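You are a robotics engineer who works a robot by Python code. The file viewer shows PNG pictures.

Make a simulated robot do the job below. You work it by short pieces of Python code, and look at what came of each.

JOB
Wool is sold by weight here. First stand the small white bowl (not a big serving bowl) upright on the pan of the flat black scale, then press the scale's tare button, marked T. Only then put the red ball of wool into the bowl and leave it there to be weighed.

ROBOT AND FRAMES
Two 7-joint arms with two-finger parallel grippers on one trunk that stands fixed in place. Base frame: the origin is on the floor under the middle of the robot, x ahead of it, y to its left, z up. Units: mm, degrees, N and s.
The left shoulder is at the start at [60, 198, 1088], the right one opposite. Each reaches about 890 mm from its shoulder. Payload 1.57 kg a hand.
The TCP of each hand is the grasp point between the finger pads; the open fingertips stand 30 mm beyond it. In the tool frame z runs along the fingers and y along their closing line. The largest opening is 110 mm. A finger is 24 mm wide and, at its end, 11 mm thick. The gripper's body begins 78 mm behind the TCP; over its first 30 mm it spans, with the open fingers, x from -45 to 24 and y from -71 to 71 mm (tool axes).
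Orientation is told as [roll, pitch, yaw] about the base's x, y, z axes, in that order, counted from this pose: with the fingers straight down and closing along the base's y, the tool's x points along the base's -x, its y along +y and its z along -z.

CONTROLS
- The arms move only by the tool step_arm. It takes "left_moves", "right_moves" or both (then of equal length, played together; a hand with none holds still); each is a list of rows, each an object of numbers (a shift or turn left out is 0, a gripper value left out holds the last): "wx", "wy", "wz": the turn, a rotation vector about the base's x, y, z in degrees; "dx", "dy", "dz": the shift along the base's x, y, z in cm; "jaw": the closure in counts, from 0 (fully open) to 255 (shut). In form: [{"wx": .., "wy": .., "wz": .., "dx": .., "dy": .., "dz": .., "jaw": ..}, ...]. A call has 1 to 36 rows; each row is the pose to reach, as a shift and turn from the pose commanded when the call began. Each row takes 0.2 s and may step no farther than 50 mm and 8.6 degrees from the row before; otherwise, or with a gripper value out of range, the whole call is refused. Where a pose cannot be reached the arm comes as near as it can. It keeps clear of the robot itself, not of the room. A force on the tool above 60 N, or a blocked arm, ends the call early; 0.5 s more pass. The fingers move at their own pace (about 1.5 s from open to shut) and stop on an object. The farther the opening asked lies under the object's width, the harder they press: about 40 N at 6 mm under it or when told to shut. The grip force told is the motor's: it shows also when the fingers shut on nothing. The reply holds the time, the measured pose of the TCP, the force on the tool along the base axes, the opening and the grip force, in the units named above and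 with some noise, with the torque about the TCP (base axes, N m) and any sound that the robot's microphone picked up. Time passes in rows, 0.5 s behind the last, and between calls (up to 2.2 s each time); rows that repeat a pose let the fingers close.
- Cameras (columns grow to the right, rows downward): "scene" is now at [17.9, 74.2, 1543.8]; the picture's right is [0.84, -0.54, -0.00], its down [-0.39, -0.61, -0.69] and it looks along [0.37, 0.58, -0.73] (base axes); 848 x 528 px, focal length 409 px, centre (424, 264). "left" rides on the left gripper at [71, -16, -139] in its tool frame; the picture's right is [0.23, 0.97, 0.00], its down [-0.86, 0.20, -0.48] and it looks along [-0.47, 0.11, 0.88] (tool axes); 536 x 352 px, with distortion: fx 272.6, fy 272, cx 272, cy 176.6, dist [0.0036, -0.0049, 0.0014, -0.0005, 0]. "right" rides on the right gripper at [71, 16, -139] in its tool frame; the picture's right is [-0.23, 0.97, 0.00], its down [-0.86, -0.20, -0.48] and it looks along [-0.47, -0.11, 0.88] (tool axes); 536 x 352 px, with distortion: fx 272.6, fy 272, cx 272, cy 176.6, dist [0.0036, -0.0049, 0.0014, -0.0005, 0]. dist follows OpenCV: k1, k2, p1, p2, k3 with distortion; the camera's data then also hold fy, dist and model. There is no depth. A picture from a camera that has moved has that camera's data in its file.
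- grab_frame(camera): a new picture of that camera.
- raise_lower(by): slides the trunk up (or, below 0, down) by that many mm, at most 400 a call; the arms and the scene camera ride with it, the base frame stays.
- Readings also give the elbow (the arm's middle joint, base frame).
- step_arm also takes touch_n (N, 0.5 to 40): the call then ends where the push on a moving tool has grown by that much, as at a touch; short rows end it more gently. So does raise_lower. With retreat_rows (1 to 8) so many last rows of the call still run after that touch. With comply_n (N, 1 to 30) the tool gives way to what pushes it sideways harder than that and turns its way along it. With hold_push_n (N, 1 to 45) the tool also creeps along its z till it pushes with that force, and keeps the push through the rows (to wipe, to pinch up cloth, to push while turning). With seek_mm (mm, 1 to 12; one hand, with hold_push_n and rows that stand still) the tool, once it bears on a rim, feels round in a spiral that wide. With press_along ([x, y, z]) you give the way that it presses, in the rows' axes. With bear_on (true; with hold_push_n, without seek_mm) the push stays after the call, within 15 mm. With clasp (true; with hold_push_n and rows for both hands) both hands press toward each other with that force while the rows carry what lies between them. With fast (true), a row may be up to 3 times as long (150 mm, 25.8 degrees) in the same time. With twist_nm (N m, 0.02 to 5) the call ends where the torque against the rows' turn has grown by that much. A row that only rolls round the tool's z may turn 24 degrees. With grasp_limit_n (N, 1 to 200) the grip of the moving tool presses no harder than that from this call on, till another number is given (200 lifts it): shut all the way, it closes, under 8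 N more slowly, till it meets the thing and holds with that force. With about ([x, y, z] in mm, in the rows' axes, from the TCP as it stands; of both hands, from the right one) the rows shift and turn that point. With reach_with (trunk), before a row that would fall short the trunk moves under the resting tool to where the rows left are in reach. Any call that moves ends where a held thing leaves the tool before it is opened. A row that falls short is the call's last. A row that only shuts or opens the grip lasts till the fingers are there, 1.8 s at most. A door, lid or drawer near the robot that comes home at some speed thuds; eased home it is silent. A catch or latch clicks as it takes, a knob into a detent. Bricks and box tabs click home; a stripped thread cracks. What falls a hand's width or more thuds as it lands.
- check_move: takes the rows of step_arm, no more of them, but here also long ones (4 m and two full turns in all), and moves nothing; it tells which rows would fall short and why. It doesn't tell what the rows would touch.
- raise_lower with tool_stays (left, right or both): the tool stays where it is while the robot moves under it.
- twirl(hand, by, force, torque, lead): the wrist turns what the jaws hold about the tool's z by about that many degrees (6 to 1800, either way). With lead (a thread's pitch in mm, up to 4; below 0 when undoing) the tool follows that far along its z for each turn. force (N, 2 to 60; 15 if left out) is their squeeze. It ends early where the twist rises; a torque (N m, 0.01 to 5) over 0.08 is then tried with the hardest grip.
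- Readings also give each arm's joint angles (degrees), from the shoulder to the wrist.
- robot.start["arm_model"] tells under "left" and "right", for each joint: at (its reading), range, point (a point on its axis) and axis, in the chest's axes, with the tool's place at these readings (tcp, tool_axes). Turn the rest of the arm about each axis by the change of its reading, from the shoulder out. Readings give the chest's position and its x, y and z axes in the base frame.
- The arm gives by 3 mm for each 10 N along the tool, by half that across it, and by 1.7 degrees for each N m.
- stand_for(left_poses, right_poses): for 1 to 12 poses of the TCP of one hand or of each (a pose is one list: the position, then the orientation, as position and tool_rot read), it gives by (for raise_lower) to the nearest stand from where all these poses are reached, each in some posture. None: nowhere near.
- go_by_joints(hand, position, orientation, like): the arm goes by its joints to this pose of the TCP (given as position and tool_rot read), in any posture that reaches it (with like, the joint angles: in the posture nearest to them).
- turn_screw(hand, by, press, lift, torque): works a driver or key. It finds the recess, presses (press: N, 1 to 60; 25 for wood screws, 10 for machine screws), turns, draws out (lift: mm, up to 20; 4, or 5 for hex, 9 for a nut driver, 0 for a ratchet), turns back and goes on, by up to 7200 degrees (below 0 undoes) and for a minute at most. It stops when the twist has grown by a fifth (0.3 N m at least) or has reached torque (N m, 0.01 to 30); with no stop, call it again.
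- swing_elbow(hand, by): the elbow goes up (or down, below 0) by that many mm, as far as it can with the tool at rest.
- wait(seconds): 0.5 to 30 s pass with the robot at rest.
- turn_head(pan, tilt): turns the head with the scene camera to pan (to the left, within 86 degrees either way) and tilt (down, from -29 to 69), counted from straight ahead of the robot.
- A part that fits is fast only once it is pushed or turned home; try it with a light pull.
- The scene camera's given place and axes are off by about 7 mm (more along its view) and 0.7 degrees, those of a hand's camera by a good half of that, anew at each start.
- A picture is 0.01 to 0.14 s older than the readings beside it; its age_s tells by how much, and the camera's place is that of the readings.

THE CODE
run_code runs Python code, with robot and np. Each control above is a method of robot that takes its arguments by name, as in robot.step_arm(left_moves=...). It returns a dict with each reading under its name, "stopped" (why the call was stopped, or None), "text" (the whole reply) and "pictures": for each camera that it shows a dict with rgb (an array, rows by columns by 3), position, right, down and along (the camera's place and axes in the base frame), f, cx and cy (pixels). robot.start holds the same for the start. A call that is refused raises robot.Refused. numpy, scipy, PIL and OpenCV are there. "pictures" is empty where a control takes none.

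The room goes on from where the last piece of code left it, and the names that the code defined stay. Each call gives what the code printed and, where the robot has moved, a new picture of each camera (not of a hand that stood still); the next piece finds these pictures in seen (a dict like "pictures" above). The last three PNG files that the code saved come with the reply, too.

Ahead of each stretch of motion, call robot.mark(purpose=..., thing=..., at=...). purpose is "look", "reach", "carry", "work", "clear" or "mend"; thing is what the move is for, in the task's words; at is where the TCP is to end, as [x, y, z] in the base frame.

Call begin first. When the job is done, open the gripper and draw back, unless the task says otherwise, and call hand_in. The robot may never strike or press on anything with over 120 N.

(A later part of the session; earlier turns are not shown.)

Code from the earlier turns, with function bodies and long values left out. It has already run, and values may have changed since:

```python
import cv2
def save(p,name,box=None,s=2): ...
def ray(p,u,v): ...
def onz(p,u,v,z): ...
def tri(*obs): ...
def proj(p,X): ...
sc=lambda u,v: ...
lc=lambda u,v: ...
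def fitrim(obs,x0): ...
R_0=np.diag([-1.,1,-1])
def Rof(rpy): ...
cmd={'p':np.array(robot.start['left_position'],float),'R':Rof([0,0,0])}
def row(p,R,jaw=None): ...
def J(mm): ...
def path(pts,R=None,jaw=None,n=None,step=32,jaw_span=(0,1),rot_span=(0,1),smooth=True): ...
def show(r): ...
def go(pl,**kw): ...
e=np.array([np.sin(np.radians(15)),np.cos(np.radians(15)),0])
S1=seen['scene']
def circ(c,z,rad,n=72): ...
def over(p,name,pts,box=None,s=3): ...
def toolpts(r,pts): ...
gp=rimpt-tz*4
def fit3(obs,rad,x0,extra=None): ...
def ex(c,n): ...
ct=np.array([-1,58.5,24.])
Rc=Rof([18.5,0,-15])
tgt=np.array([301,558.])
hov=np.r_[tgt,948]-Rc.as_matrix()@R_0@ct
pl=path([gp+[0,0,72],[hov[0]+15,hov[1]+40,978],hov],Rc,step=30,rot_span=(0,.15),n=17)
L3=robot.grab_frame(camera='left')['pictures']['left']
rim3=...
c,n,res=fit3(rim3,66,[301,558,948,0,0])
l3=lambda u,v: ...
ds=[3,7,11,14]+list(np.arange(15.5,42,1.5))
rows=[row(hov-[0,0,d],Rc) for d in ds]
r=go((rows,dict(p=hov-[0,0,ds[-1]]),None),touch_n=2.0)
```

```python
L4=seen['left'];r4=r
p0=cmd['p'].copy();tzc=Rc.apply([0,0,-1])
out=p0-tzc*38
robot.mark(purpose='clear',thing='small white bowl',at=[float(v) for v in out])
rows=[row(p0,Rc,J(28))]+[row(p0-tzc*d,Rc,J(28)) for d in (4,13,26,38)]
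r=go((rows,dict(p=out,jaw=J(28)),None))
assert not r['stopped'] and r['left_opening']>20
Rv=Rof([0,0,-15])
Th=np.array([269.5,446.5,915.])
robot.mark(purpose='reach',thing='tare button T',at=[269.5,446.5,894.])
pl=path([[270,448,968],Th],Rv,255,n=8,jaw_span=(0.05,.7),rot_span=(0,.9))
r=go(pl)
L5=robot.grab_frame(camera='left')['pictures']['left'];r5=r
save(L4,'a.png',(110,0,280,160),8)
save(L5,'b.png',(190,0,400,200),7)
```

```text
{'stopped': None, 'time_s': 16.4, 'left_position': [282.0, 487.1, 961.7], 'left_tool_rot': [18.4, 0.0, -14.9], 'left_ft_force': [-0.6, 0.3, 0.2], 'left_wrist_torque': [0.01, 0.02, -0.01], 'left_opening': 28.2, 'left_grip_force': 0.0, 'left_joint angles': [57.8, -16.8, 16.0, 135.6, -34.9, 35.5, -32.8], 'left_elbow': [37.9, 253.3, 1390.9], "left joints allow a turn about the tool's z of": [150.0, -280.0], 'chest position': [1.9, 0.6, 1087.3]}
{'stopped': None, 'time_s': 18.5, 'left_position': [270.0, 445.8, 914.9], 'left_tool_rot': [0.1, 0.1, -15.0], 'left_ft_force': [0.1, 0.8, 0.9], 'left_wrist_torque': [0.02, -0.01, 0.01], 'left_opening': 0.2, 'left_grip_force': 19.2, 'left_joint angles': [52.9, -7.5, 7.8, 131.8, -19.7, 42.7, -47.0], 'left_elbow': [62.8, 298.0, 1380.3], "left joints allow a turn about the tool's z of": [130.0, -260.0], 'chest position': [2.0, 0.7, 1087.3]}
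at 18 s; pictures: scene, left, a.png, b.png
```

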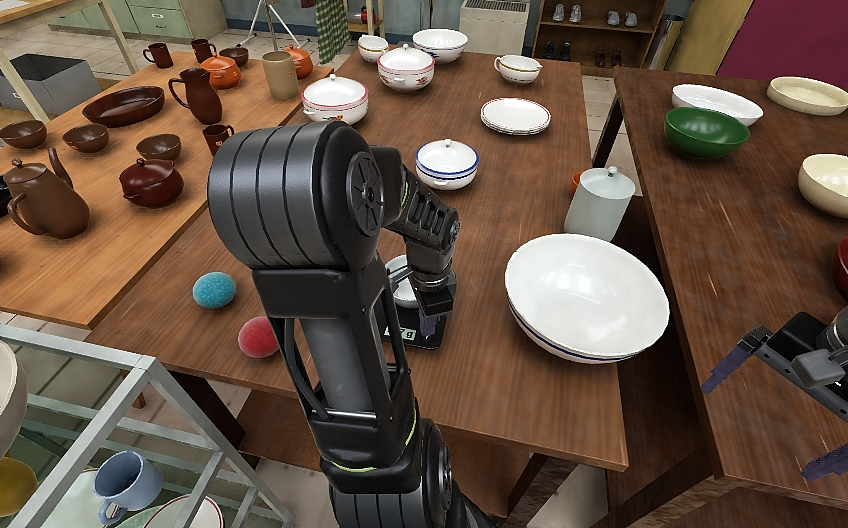

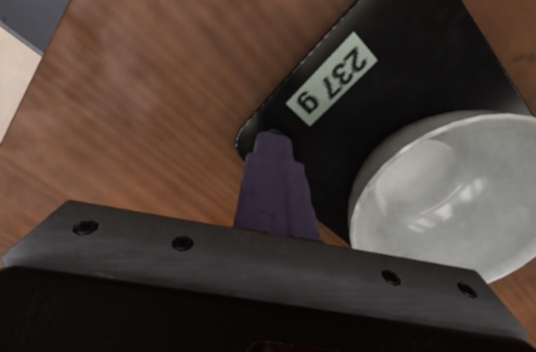

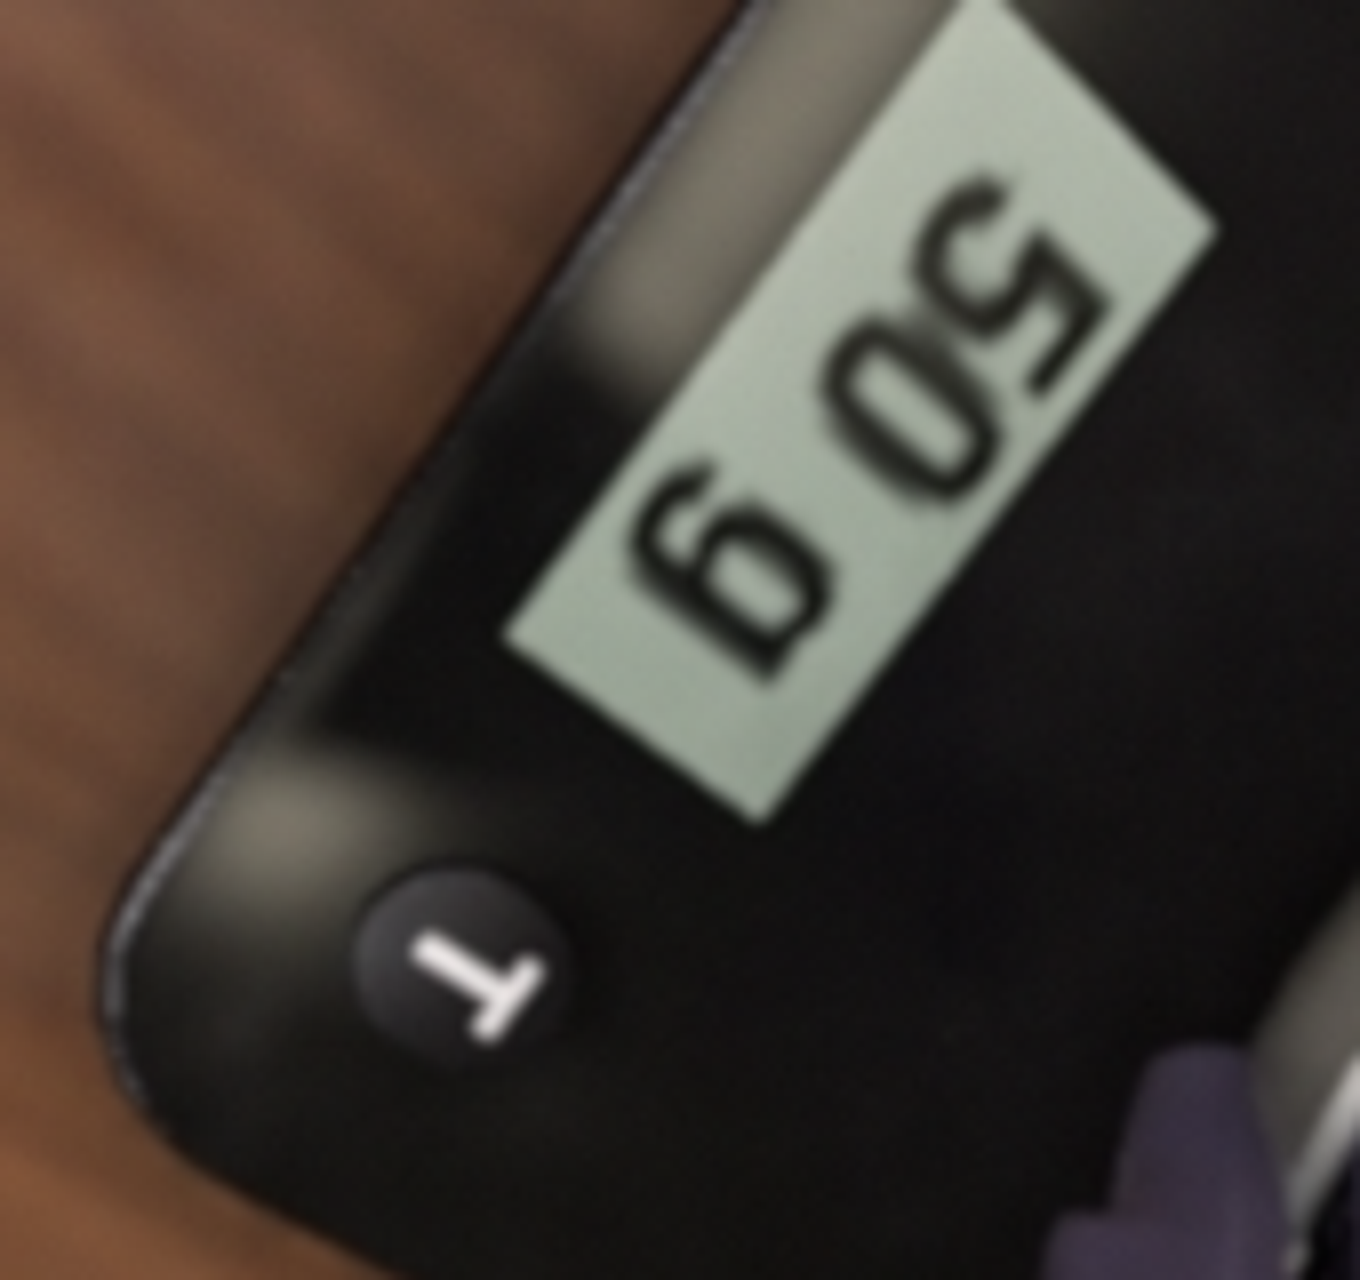

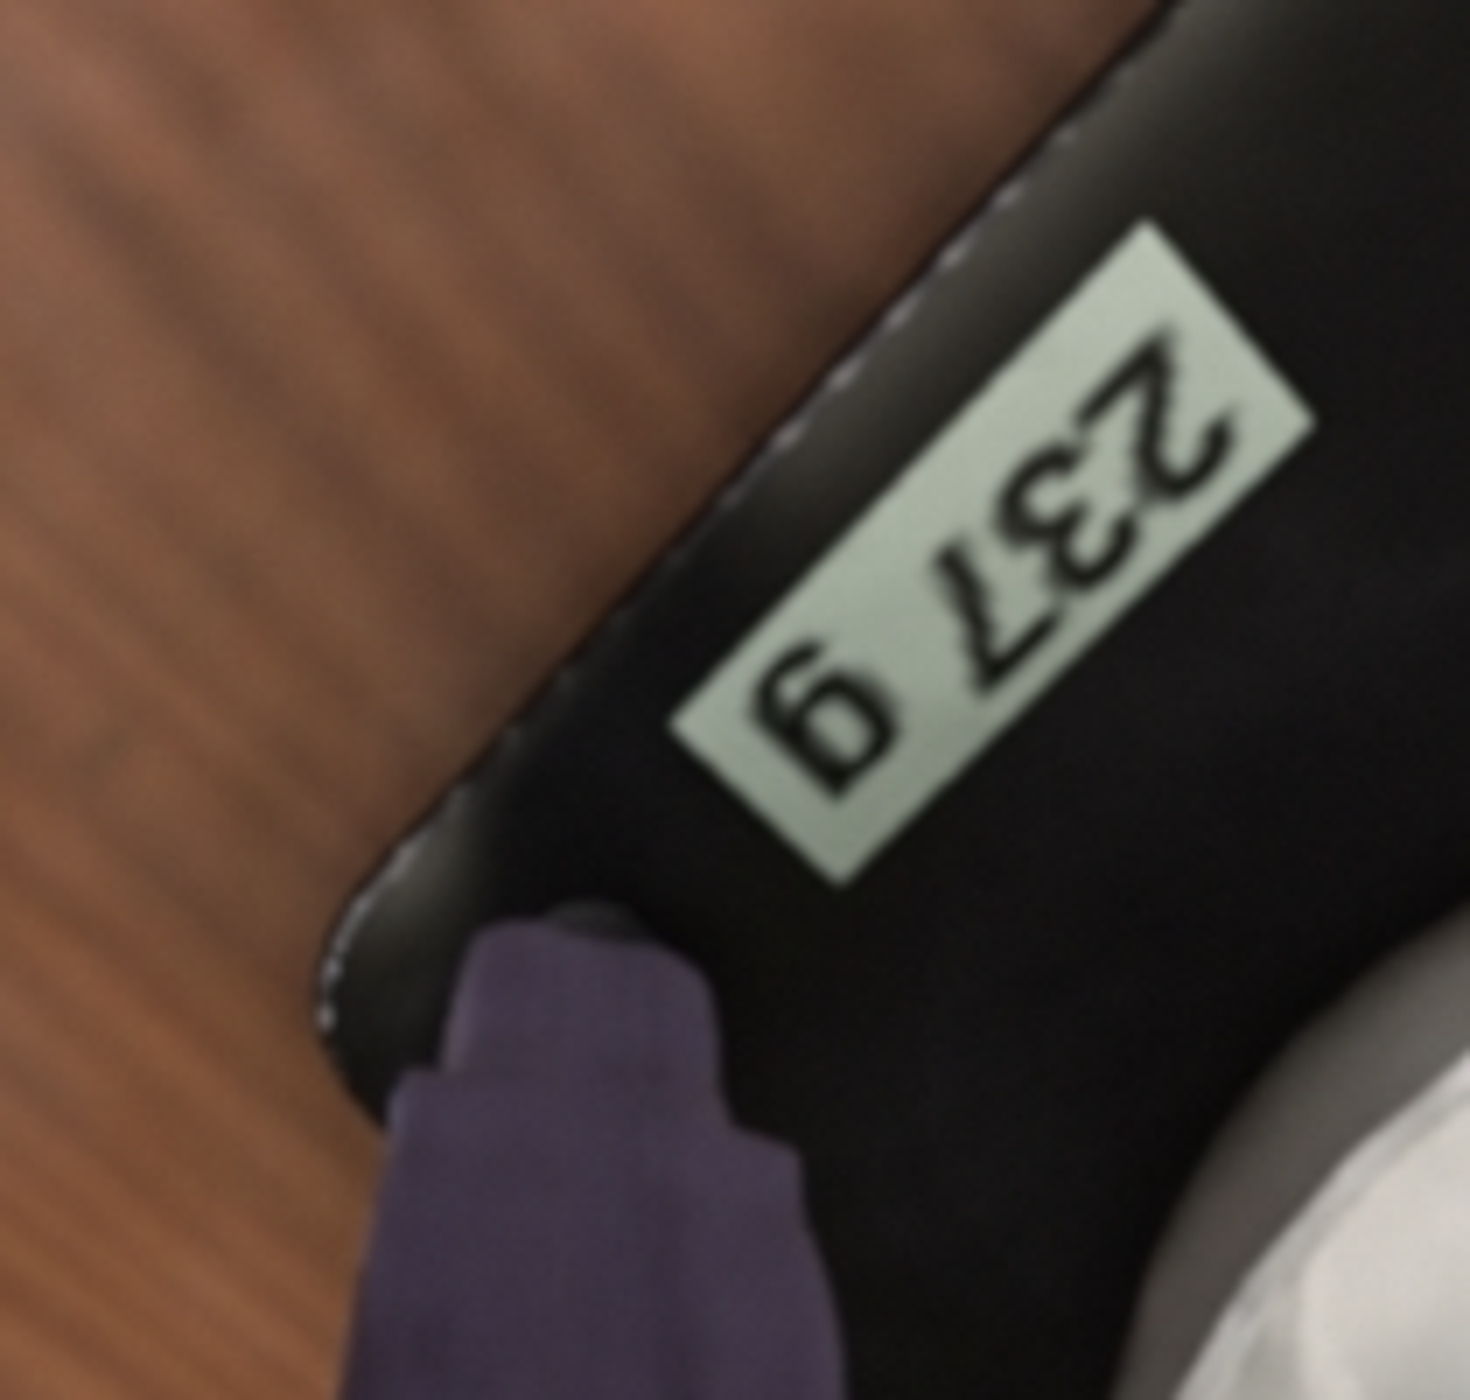

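```python
l4=lambda u,v:(L4,110+u/8,v/8); l5=lambda u,v:(L5,190+u/7,v/7)
print(tri(l3(740,742),l4(760,827),l5(840,889),lc(578,356)))
print(tri(l3(508,566),l4(500,636),l5(667,724),lc(545,316)))
print(tri(l3(1150,203),l4(1221,229),l5(1318,421),lc(673,291)))
for z in (860,862,864): print(onz(*l3(485,877),z),onz(*l4(475,982),z),onz(*l4(463,970),z-2))
print(onz(*l5(840,889),860),onz(*l4(760,827),860),onz(*l3(740,742),860))
```

```text
(array([259.9, 472.2, 862.5]), [1.2, 0.2, 1.2, 0.5])
(array([242.4, 454.6, 863.2]), [1.2, 0.3, 1.0, 0.5])
(array([216.5, 514.5, 863.9]), [0.8, 0.2, 1.0, 0.3])
[270.5 445.4 860. ] [271.1 446.4 860. ] [270.6 445.5 858. ]
[269.9 445.5 862. ] [270.3 446.5 862. ] [269.9 445.7 860. ]
[269.2 445.6 864. ] [269.6 446.7 864. ] [269.1 445.8 862. ]
[261.5 473.6 860. ] [260.5 472.2 860. ] [260.4 471.1 860. ]
at 18 s; pictures: none, as the robot has not moved
```

```python
robot.mark(purpose='work',thing='tare button T',at=[269.5,446.5,892.])
zs=[912,908,904,900]+list(np.arange(898,883,-1.2))
zs+= [zs[-1]+6,zs[-1]+20,zs[-1]+36]
rows=[row([269.5,446.5,z],Rv) for z in zs]
r=go((rows,dict(p=np.array([269.5,446.5,zs[-1]])),None),touch_n=4,retreat_rows=3)
print(r['text'])
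```

```text
{'stopped': None, 'time_s': 23.0, 'left_position': [269.3, 445.6, 924.8], 'left_tool_rot': [0.2, 0.1, -15.0], 'left_ft_force': [-0.8, 0.2, -0.3], 'left_wrist_torque': [0.0, 0.0, 0.01], 'left_opening': 0.2, 'left_grip_force': 19.1, 'left_joint angles': [52.0, -8.9, 7.4, 131.3, -18.9, 44.6, -47.6], 'left_elbow': [56.6, 292.1, 1385.8], "left joints allow a turn about the tool's z of": [130.0, -260.0], 'chest position': [2.1, 0.8, 1087.3]}
time_s: 23.0
left_position: [269.3, 445.6, 924.8]
left_tool_rot: [0.2, 0.1, -15.0]
left_ft_force: [-0.8, 0.2, -0.3]
left_wrist_torque: [0.0, 0.0, 0.01]
left_opening: 0.2
left_grip_force: 19.1
left_joint angles: [52.0, -8.9, 7.4, 131.3, -18.9, 44.6, -47.6]
left_elbow: [56.6, 292.1, 1385.8]
right_position: [461.7, 18.7, 1093.0]
right_tool_rot: [-0.1, 0.1, 0.0]
right_ft_force: [0.5, 0.1, 0.2]
right_wrist_torque: [0.01, 0.02, -0.02]
right_opening: 110.1
right_grip_force: 0.1
right_joint angles: [-51.8, 28.4, -21.8, 86.3, -7.0, 77.9, 33.6]
right_elbow: [179.2, -163.6, 1371.3]
left joints allow a turn about the tool's z of: [130.0, -260.0]
a touch in row 14; it went on from row 18
trunk travel left (down, up): [-536.0, 54.0]
chest position: [2.1, 0.8, 1087.3]
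chest axes: [[1.0, 0.0, -0.001], [0.0, 1.0, -0.0011], [0.001, 0.0011, 1.0]]
head pan, tilt: [57.4, 46.4]
heard: click
at 23 s; pictures: scene, left
```

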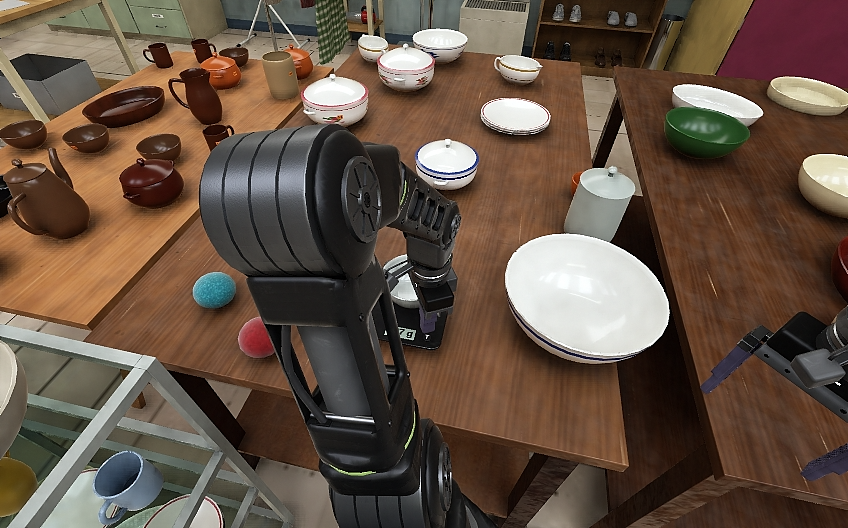

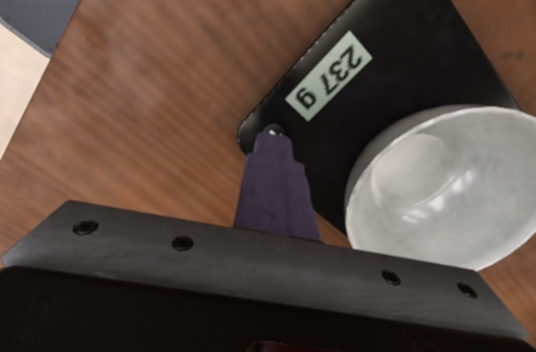

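```python
cmd['p']=np.array([269.5,446.5,925.])
r=robot.wait(seconds=1.0)
L6=robot.grab_frame(camera='left')['pictures']['left']
save(L6,'a.png',(220,0,536,300),5)
```

```text
at 24 s; pictures: scene, a.png
```

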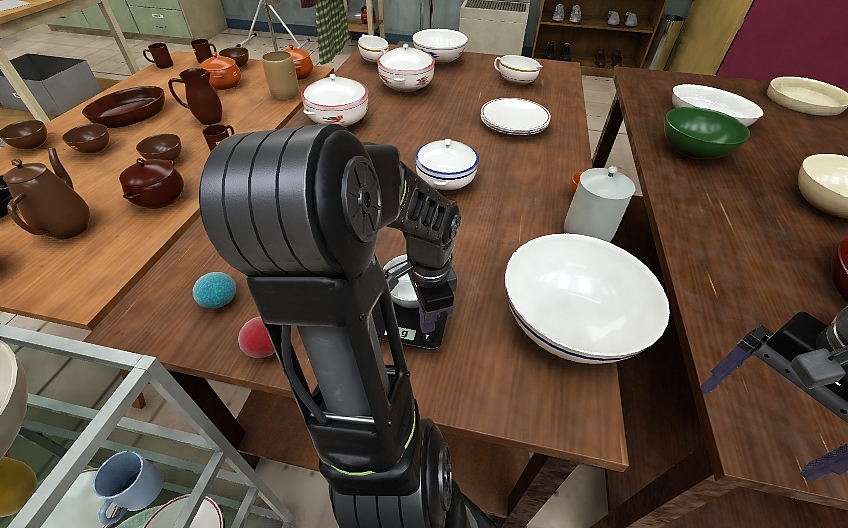

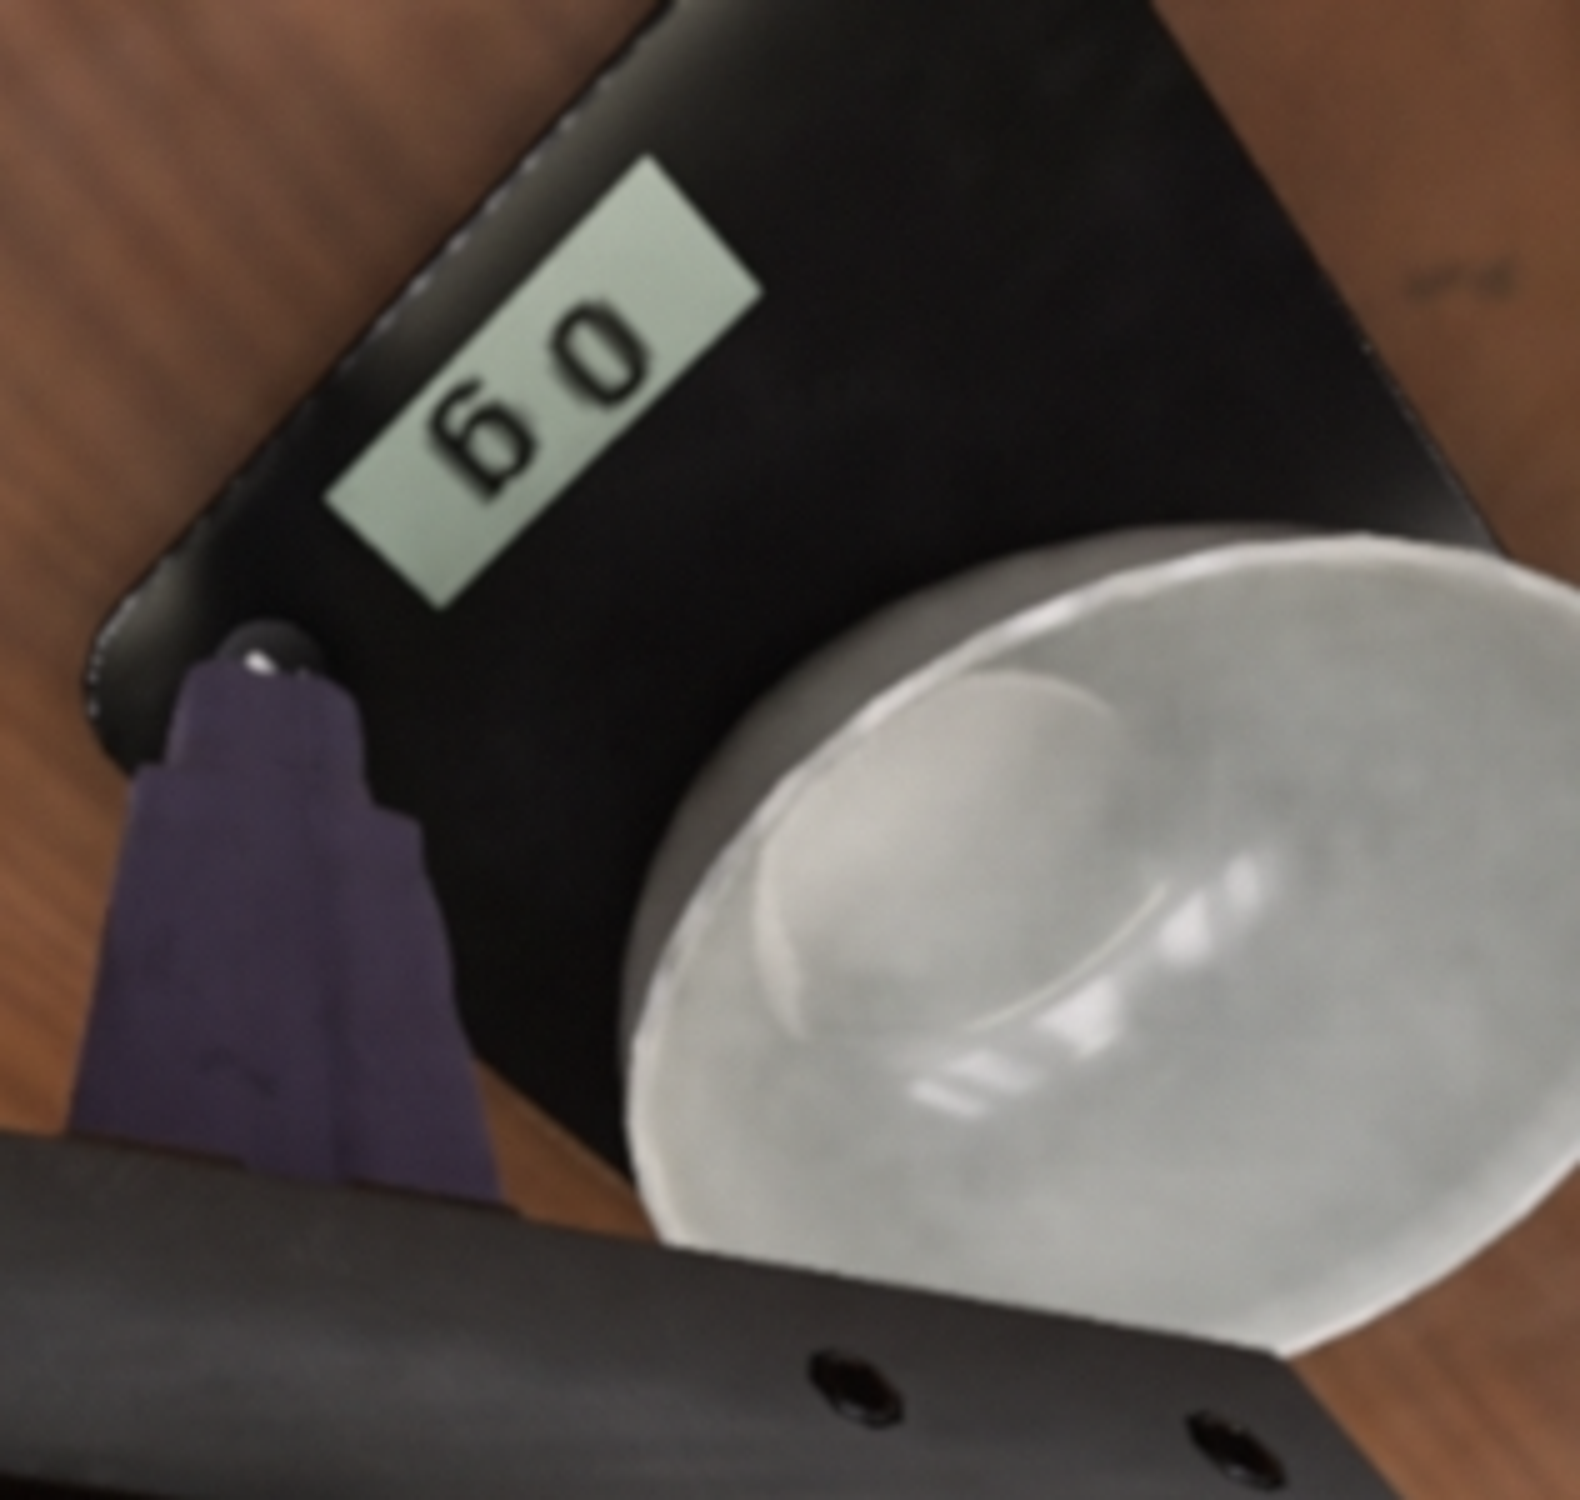

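```python
rim6=[(L6,220+u/5,v/5) for u,v in [(660,1240),(630,1130),(640,1020),(680,925),(785,775),(930,665),(1080,590),(1220,548),(1370,534),(1500,558),(1570,592),(1570,1168),(1490,1243),(1400,1305),(1300,1355)]]
c6,n6,res=fit3(rim6,66,[301,558,922,0,0]);print(c6,np.degrees(n6[:2]),res.std())
def ballfit(p,box):
    im=np.asarray(p['rgb']).astype(float)
    R_,G_,B_=im[...,0],im[...,1],im[...,2]
    m=((B_>G_*0.97)&(R_>1.25*G_)&(R_>1.2*B_)&(R_>50)).astype(np.uint8)
    mm=np.zeros_like(m);mm[box[1]:box[3],box[0]:box[2]]=m[box[1]:box[3],box[0]:box[2]]
    mm=cv2.morphologyEx(mm,cv2.MORPH_OPEN,np.ones((3,3)))
    cs,_=cv2.findContours(mm,cv2.RETR_EXTERNAL,cv2.CHAIN_APPROX_NONE);cn=max(cs,key=cv2.contourArea)[:,0]+.5
    D=np.array([ray(p,u,v)[1] for u,v in cn])
    w=np.linalg.lstsq(D,np.ones(len(D)),rcond=None)[0];a=w/np.linalg.norm(w);h=np.arccos(1/np.linalg.norm(w))
    return np.array(p['position']),a,h,cn
o,a,h,cn=ballfit(S1,(230,308,292,366));print(cn.min(0),cn.max(0))
for z in (870,876,882):
    t=(z-o[2])/a[2];print(o+t*a,t*np.sin(h))
for z in (800,850,900,950,1000,1100): print('rack',onz(S1,155,358,z),onz(S1,0,325,z),onz(S1,40,528,z))
for z in (0,100,200,300): print('post',onz(S1,295,522,z))
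save(S1,'a.png',(0,280,360,528),4)
```

```text
[302.1 558.2 921.6] [-0.5  0.7] 0.20028963639843772
[238.5 317.5] [282.5 356.5]
[ -9.1 618.7 870. ] 37.86581570637357
[ -8.8 613.9 876. ] 37.52863123881904
[ -8.6 609.  882. ] 37.19144677126451
rack [-211.4  742.5  800. ] [-485.  1015.1  800. ] [-409.3  514.2  800. ]
rack [-195.9  697.6  850. ] [-451.2  951.9  850. ] [-380.6  484.7  850. ]
rack [-180.5  652.7  900. ] [-417.3  888.7  900. ] [-351.8  455.1  900. ]
rack [-165.1  607.8  950. ] [-383.5  825.5  950. ] [-323.1  425.6  950. ]
rack [-149.6  562.9 1000. ] [-349.7  762.2 1000. ] [-294.3  396.  1000. ]
rack [-118.8  473.1 1100. ] [-282.   635.8 1100. ] [-236.9  336.9 1100. ]
post [-170.2  559.3    0. ]
post [-158.   527.9  100. ]
post [-145.8  496.5  200. ]
post [-133.6  465.1  300. ]
at 24 s; pictures: a.png
```

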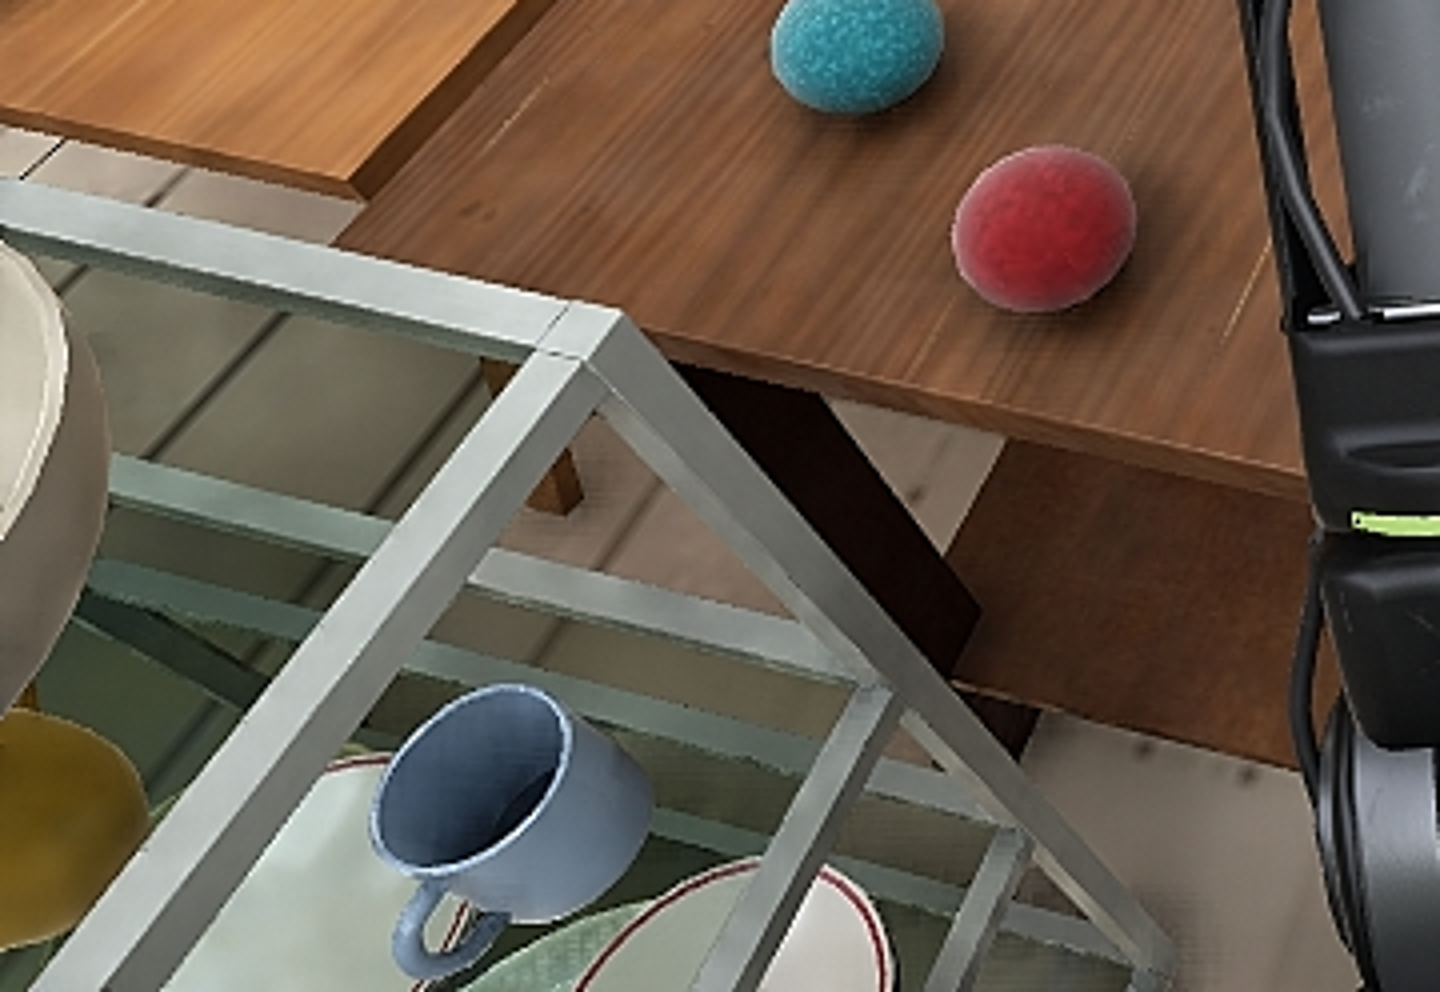

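```python
Rb=Rof([0,0,-20])
pl=path([[258,452,1000],[30,590,1012],[-6,612,985]],Rb,0,step=40,jaw_span=(.2,.85))
print(pl[2]);ck=robot.check_move(left_moves=pl[0])['text'];print(ck)
assert 'every row' in ck
robot.mark(purpose='reach',thing='red ball of wool',at=[-8.,613.,892.])
r=go(pl)
L7=robot.grab_frame(camera='left')['pictures']['left'];r7=r
save(L7,'a.png',None,3)
```

```text
[[ 268.7  446.9  930.3]
 [ 266.4  448.   945.2]
 [ 260.5  451.1  967.4]
 [ 242.   461.9  987.1]
 [ 213.8  478.9  997.2]
 [ 181.8  498.2 1002.8]
 [ 148.2  518.5 1005.8]
 [ 114.5  538.9 1007.3]
 [  82.2  558.4 1007.8]
 [  52.6  576.3 1007. ]
 [  27.5  591.6 1003.6]
 [   8.9  602.9  995.8]
 [  -2.1  609.6  987.9]
 [  -6.   612.   985. ]]
every row is in reach
{'stopped': None, 'time_s': 27.7, 'left_position': [-6.3, 611.4, 985.1], 'left_tool_rot': [0.1, -0.1, -19.7], 'left_ft_force': [0.2, 0.1, -0.3], 'left_wrist_torque': [-0.01, -0.01, -0.03], 'left_opening': 109.9, 'left_grip_force': 0.0, 'left_joint angles': [57.6, -6.7, -40.4, 107.4, -1.5, 57.8, -117.9], 'left_elbow': [36.5, 308.5, 1378.1], "left joints allow a turn about the tool's z of": [90.0, -290.0], 'chest position': [-0.4, 0.6, 1088.0]}
at 28 s; pictures: scene, left, a.png
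```

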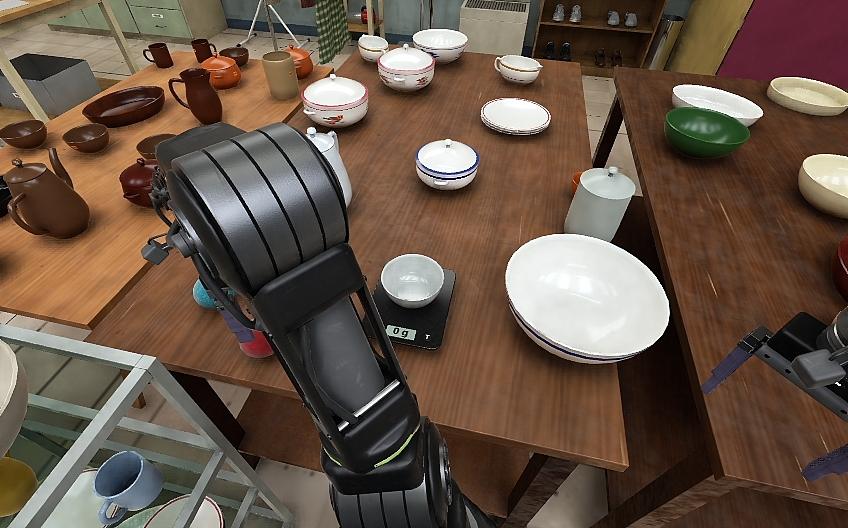

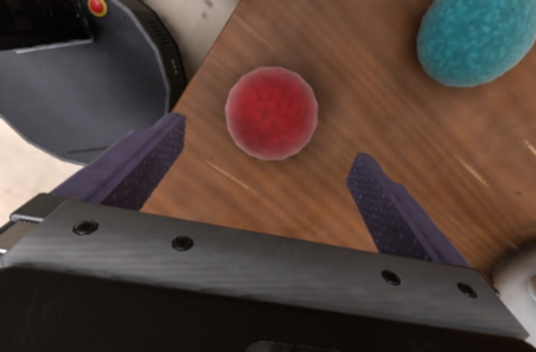

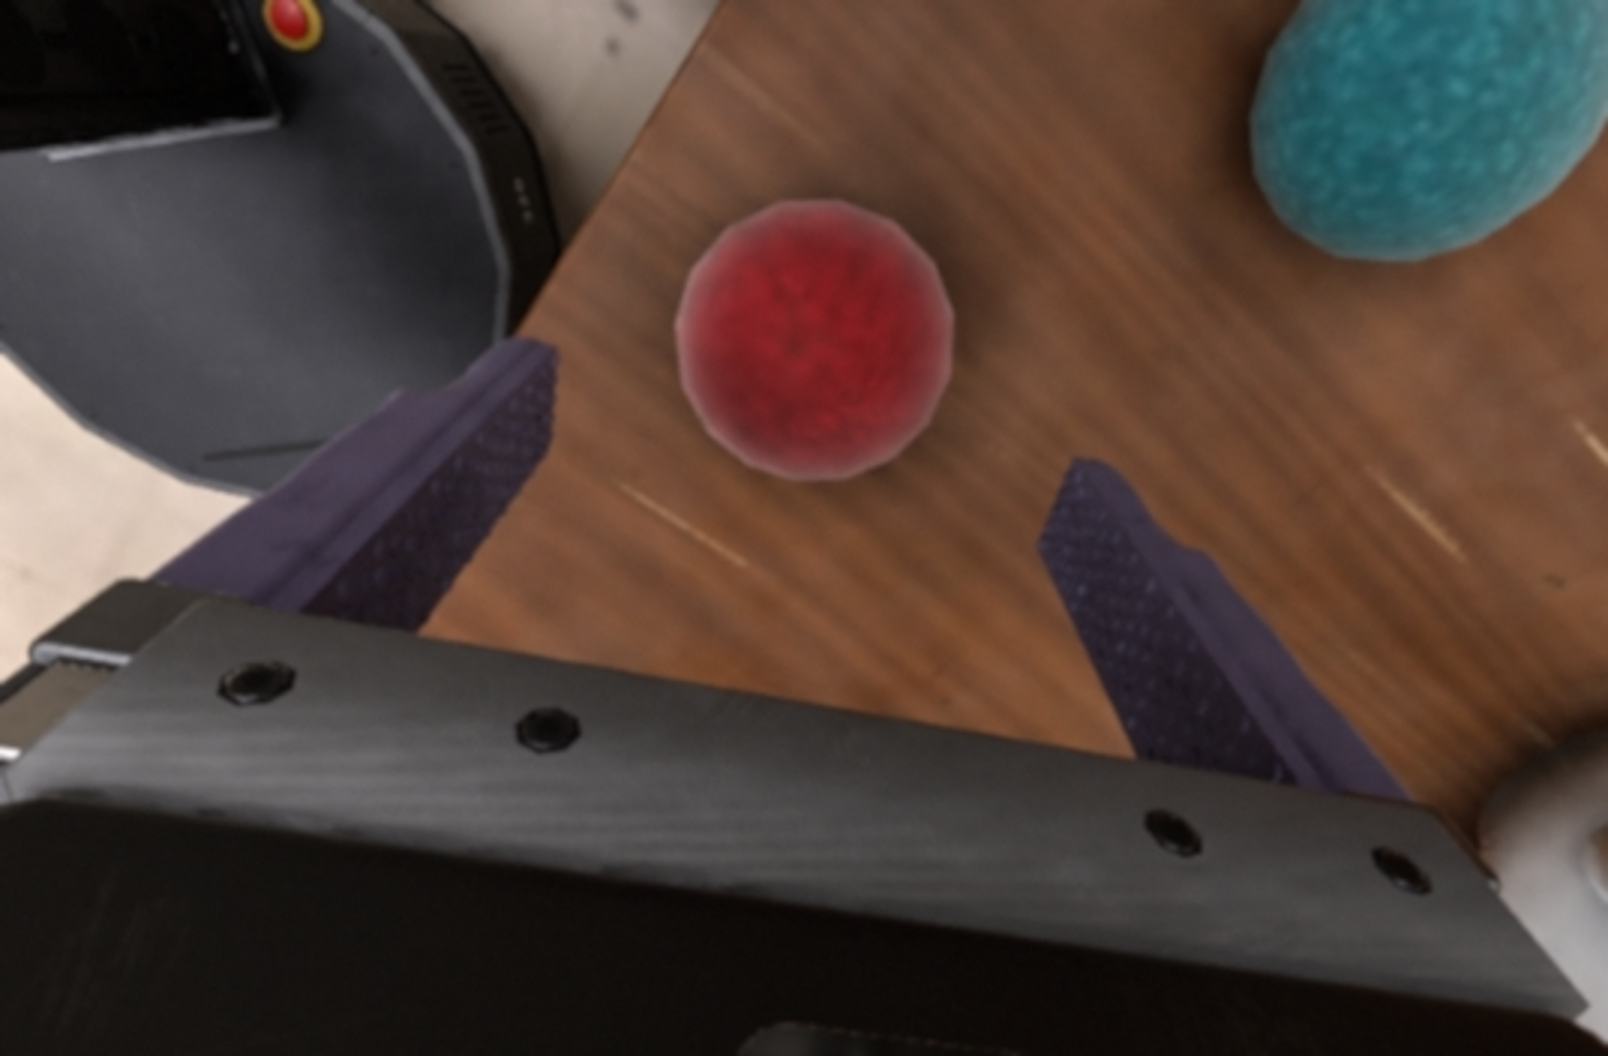

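```python
S7=seen['scene']
pts=[(676,328),(692,270),(730,222),(785,199),(843,199),(897,224),(936,265),(954,320),(951,377),(926,425),(886,462),(835,481),(783,476),(735,457),(697,421),(680,378)]
D=np.array([ray(L7,u/3,v/3)[1] for u,v in pts]);w=np.linalg.lstsq(D,np.ones(len(D)),rcond=None)[0];a7=w/np.linalg.norm(w);h7=np.arccos(1/np.linalg.norm(w));o7=np.array(L7['position'])
for z in (870,876,882,888):
    t=(z-o7[2])/a7[2];print(o7+t*a7,t*np.sin(h7))
u,v=proj(L7,o7+200*a7)[0]
print(tri((L7,u,v),(S1,261,337.2)))
ptsS=[(290,440),(310,380),(365,340),(425,331),(490,360),(521,420),(500,485),(450,528),(385,541),(320,512)]
D=np.array([ray(S1,180+u/5,250+v/5)[1] for u,v in ptsS]);w=np.linalg.lstsq(D,np.ones(len(D)),rcond=None)[0];a=w/np.linalg.norm(w);h=np.arccos(1/np.linalg.norm(w));print((878-o[2])/a[2]*np.sin(h),(878-o[2])/a[2]*np.sin(np.arccos(D@a)))
print('scratch',tri((L7,620/3,483/3),(S1,180+628/5,250+580/5)))
print('mark',tri((L6,220+1462/5,282/5),lc(888,336)))
```

```text
[ -8.2 611.6 870. ] 43.326134400625115
[ -9.9 611.8 876. ] 42.2982308561263
[-11.6 612.  882. ] 41.27032731162749
[-13.3 612.2 888. ] 40.24242376712867
(array([ -9.6, 612.1, 877.3]), [0.6, 0.6])
40.283509747018364 [40.8 40.8 39.5 39.6 40.3 41.6 39.9 39.6 40.1 40.5]
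scratch (array([ 42.5, 530.8, 843. ]), [1.4, 1.4])
mark (array([219. , 624.6, 845.6]), [0.6, 0.6])
at 28 s; pictures: none, as the robot has not moved
```

```python
gb=np.array([-10.5,612.3,900.5])
robot.mark(purpose='reach',thing='red ball of wool',at=[float(v) for v in gb])
rows,end,ps=path([gb],n=7)
rows+=[row(gb,Rb,255)];end['jaw']=255
r=go((rows,end,ps),grasp_limit_n=12)
L8=robot.grab_frame(camera='left')['pictures']['left'];r8=r
save(L8,'a.png',(130,30,420,270),5)
```

```text
{'stopped': None, 'time_s': 32.3, 'left_position': [-10.1, 611.0, 899.7], 'left_tool_rot': [0.2, -0.2, -19.7], 'left_ft_force': [0.0, 0.1, -0.5], 'left_wrist_torque': [0.01, 0.02, 0.0], 'left_opening': 75.4, 'left_grip_force': 4.5, 'left_joint angles': [59.3, 4.9, -43.6, 111.8, 11.0, 45.3, -128.5], 'left_elbow': [63.0, 357.5, 1353.0], "left joints allow a turn about the tool's z of": [40.0, -340.0], 'chest position': [-0.4, 0.8, 1088.0]}
at 32 s; pictures: scene, left, a.png
```

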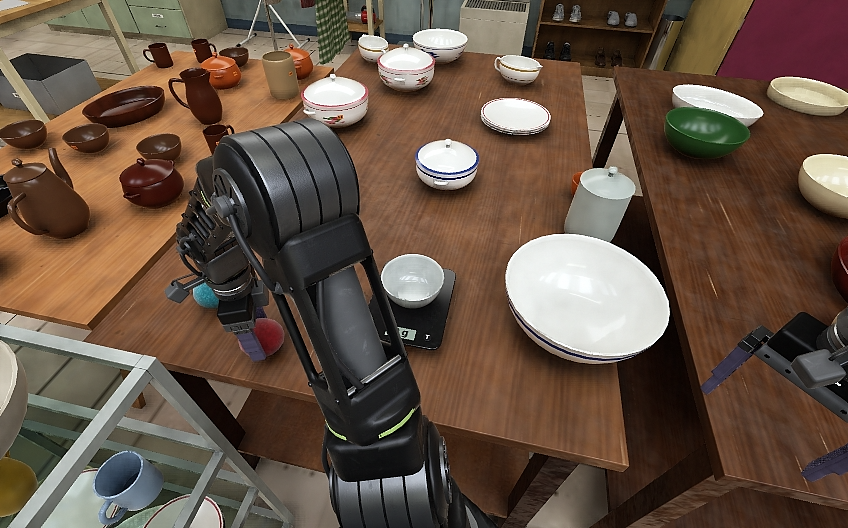

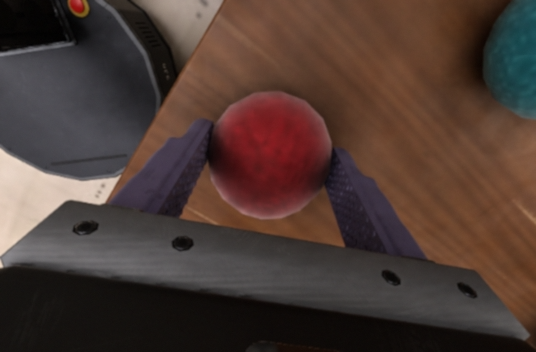

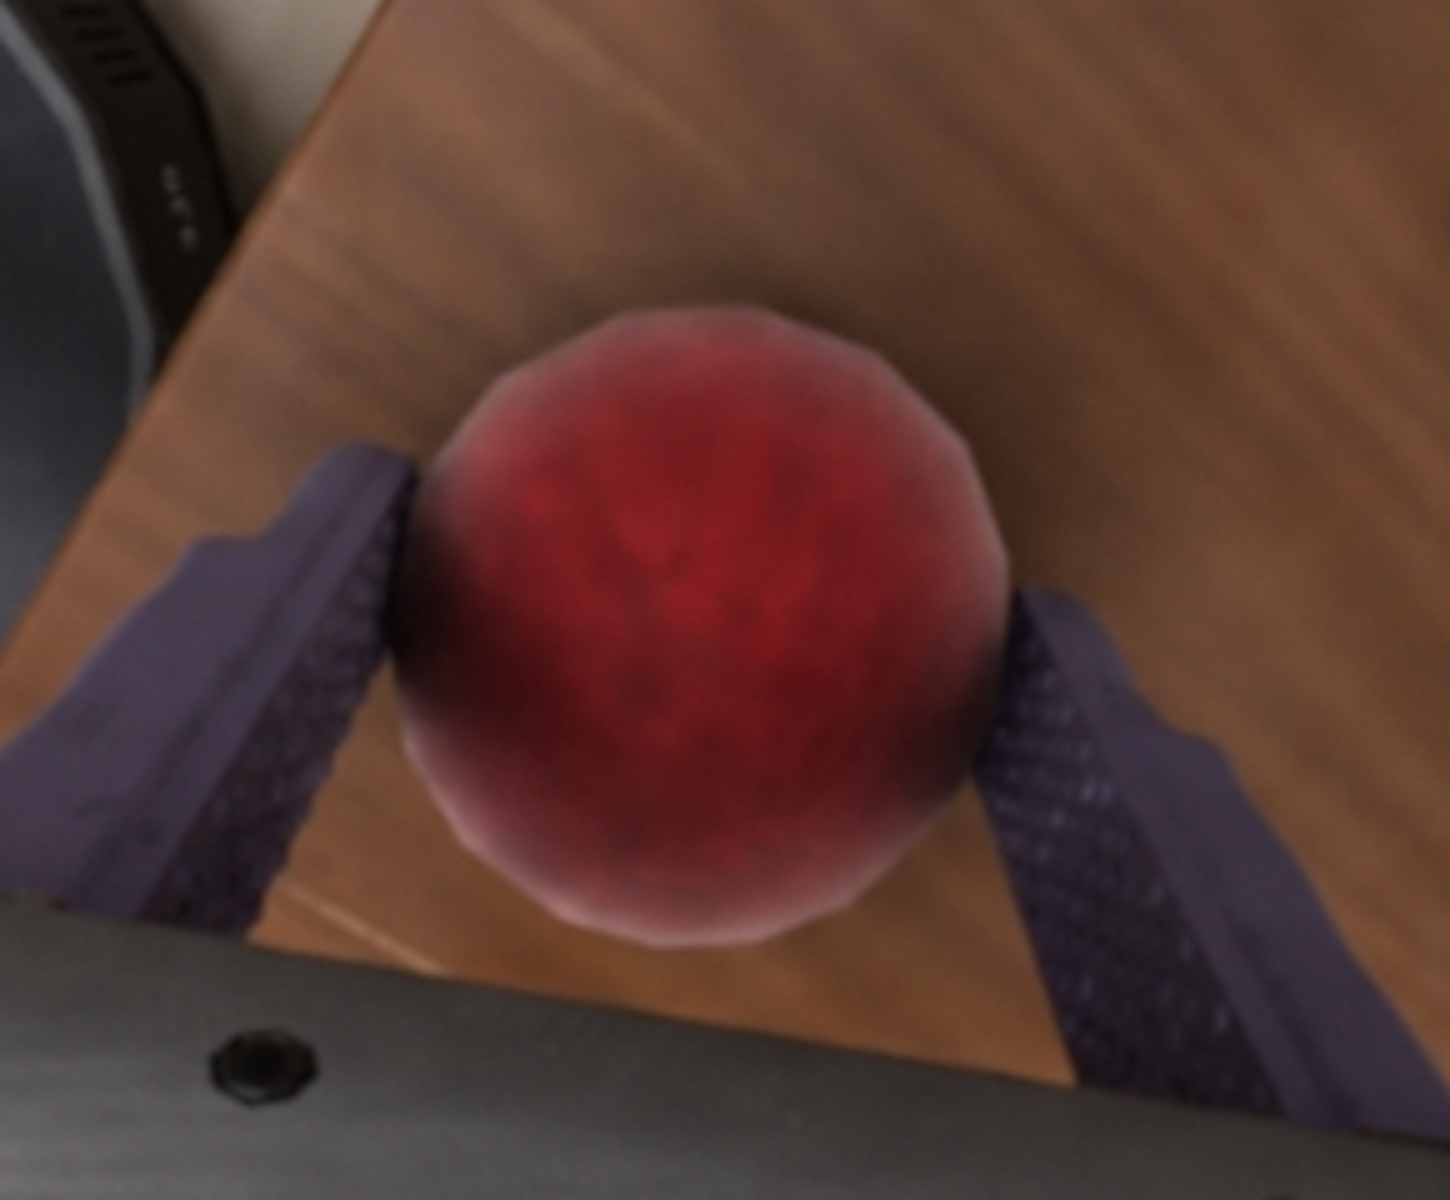

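```python
pts8=[(500,377),(622,313),(755,306),(877,352),(965,442),(1008,565),(997,695),(960,795),(855,900),(762,940),(657,947),(555,915),(462,843),(405,750),(392,600),(425,468)]
def cone(p,uv):
    D=np.array([ray(p,u,v)[1] for u,v in uv]);w=np.linalg.lstsq(D,np.ones(len(D)),rcond=None)[0];a=w/np.linalg.norm(w)
    return np.array(p['position']),a,np.arccos(1/np.linalg.norm(w)),np.degrees(np.arccos(D@a))
o8,a8,h8,an=cone(L8,[(130+u/5,30+v/5) for u,v in pts8]);print(an)
for z in (864,870,876,882,888):
    t=(z-o8[2])/a8[2];t7=(z-o7[2])/a7[2];print(o8+t*a8,round(t*np.sin(h8),1),o7+t7*a7,round(t7*np.sin(h7),1))
hh=r8['left_opening']/2
over(L8,'a.png',toolpts(r8,[[sx*12,sy*hh,z] for sx in(-1,0,1) for sy in(-1,1) for z in (30,20)]),(130,30,420,270),5)
save(seen['scene'],'b.png',(200,280,320,380),10)
```

```text
[13.  13.2 13.3 13.4 13.3 13.  12.7 12.9 13.1 13.3 13.4 13.3 13.2 13.1
 12.7 13. ]
[ -4.1 608.5 864. ] 43.5 [ -6.5 611.4 864. ] 44.4
[ -6.8 608.9 870. ] 42.0 [ -8.2 611.6 870. ] 43.3
[ -9.5 609.2 876. ] 40.5 [ -9.9 611.8 876. ] 42.3
[-12.2 609.6 882. ] 39.0 [-11.6 612.  882. ] 41.3
[-14.9 610.  888. ] 37.5 [-13.3 612.2 888. ] 40.2
at 32 s; pictures: a.png, b.png
```

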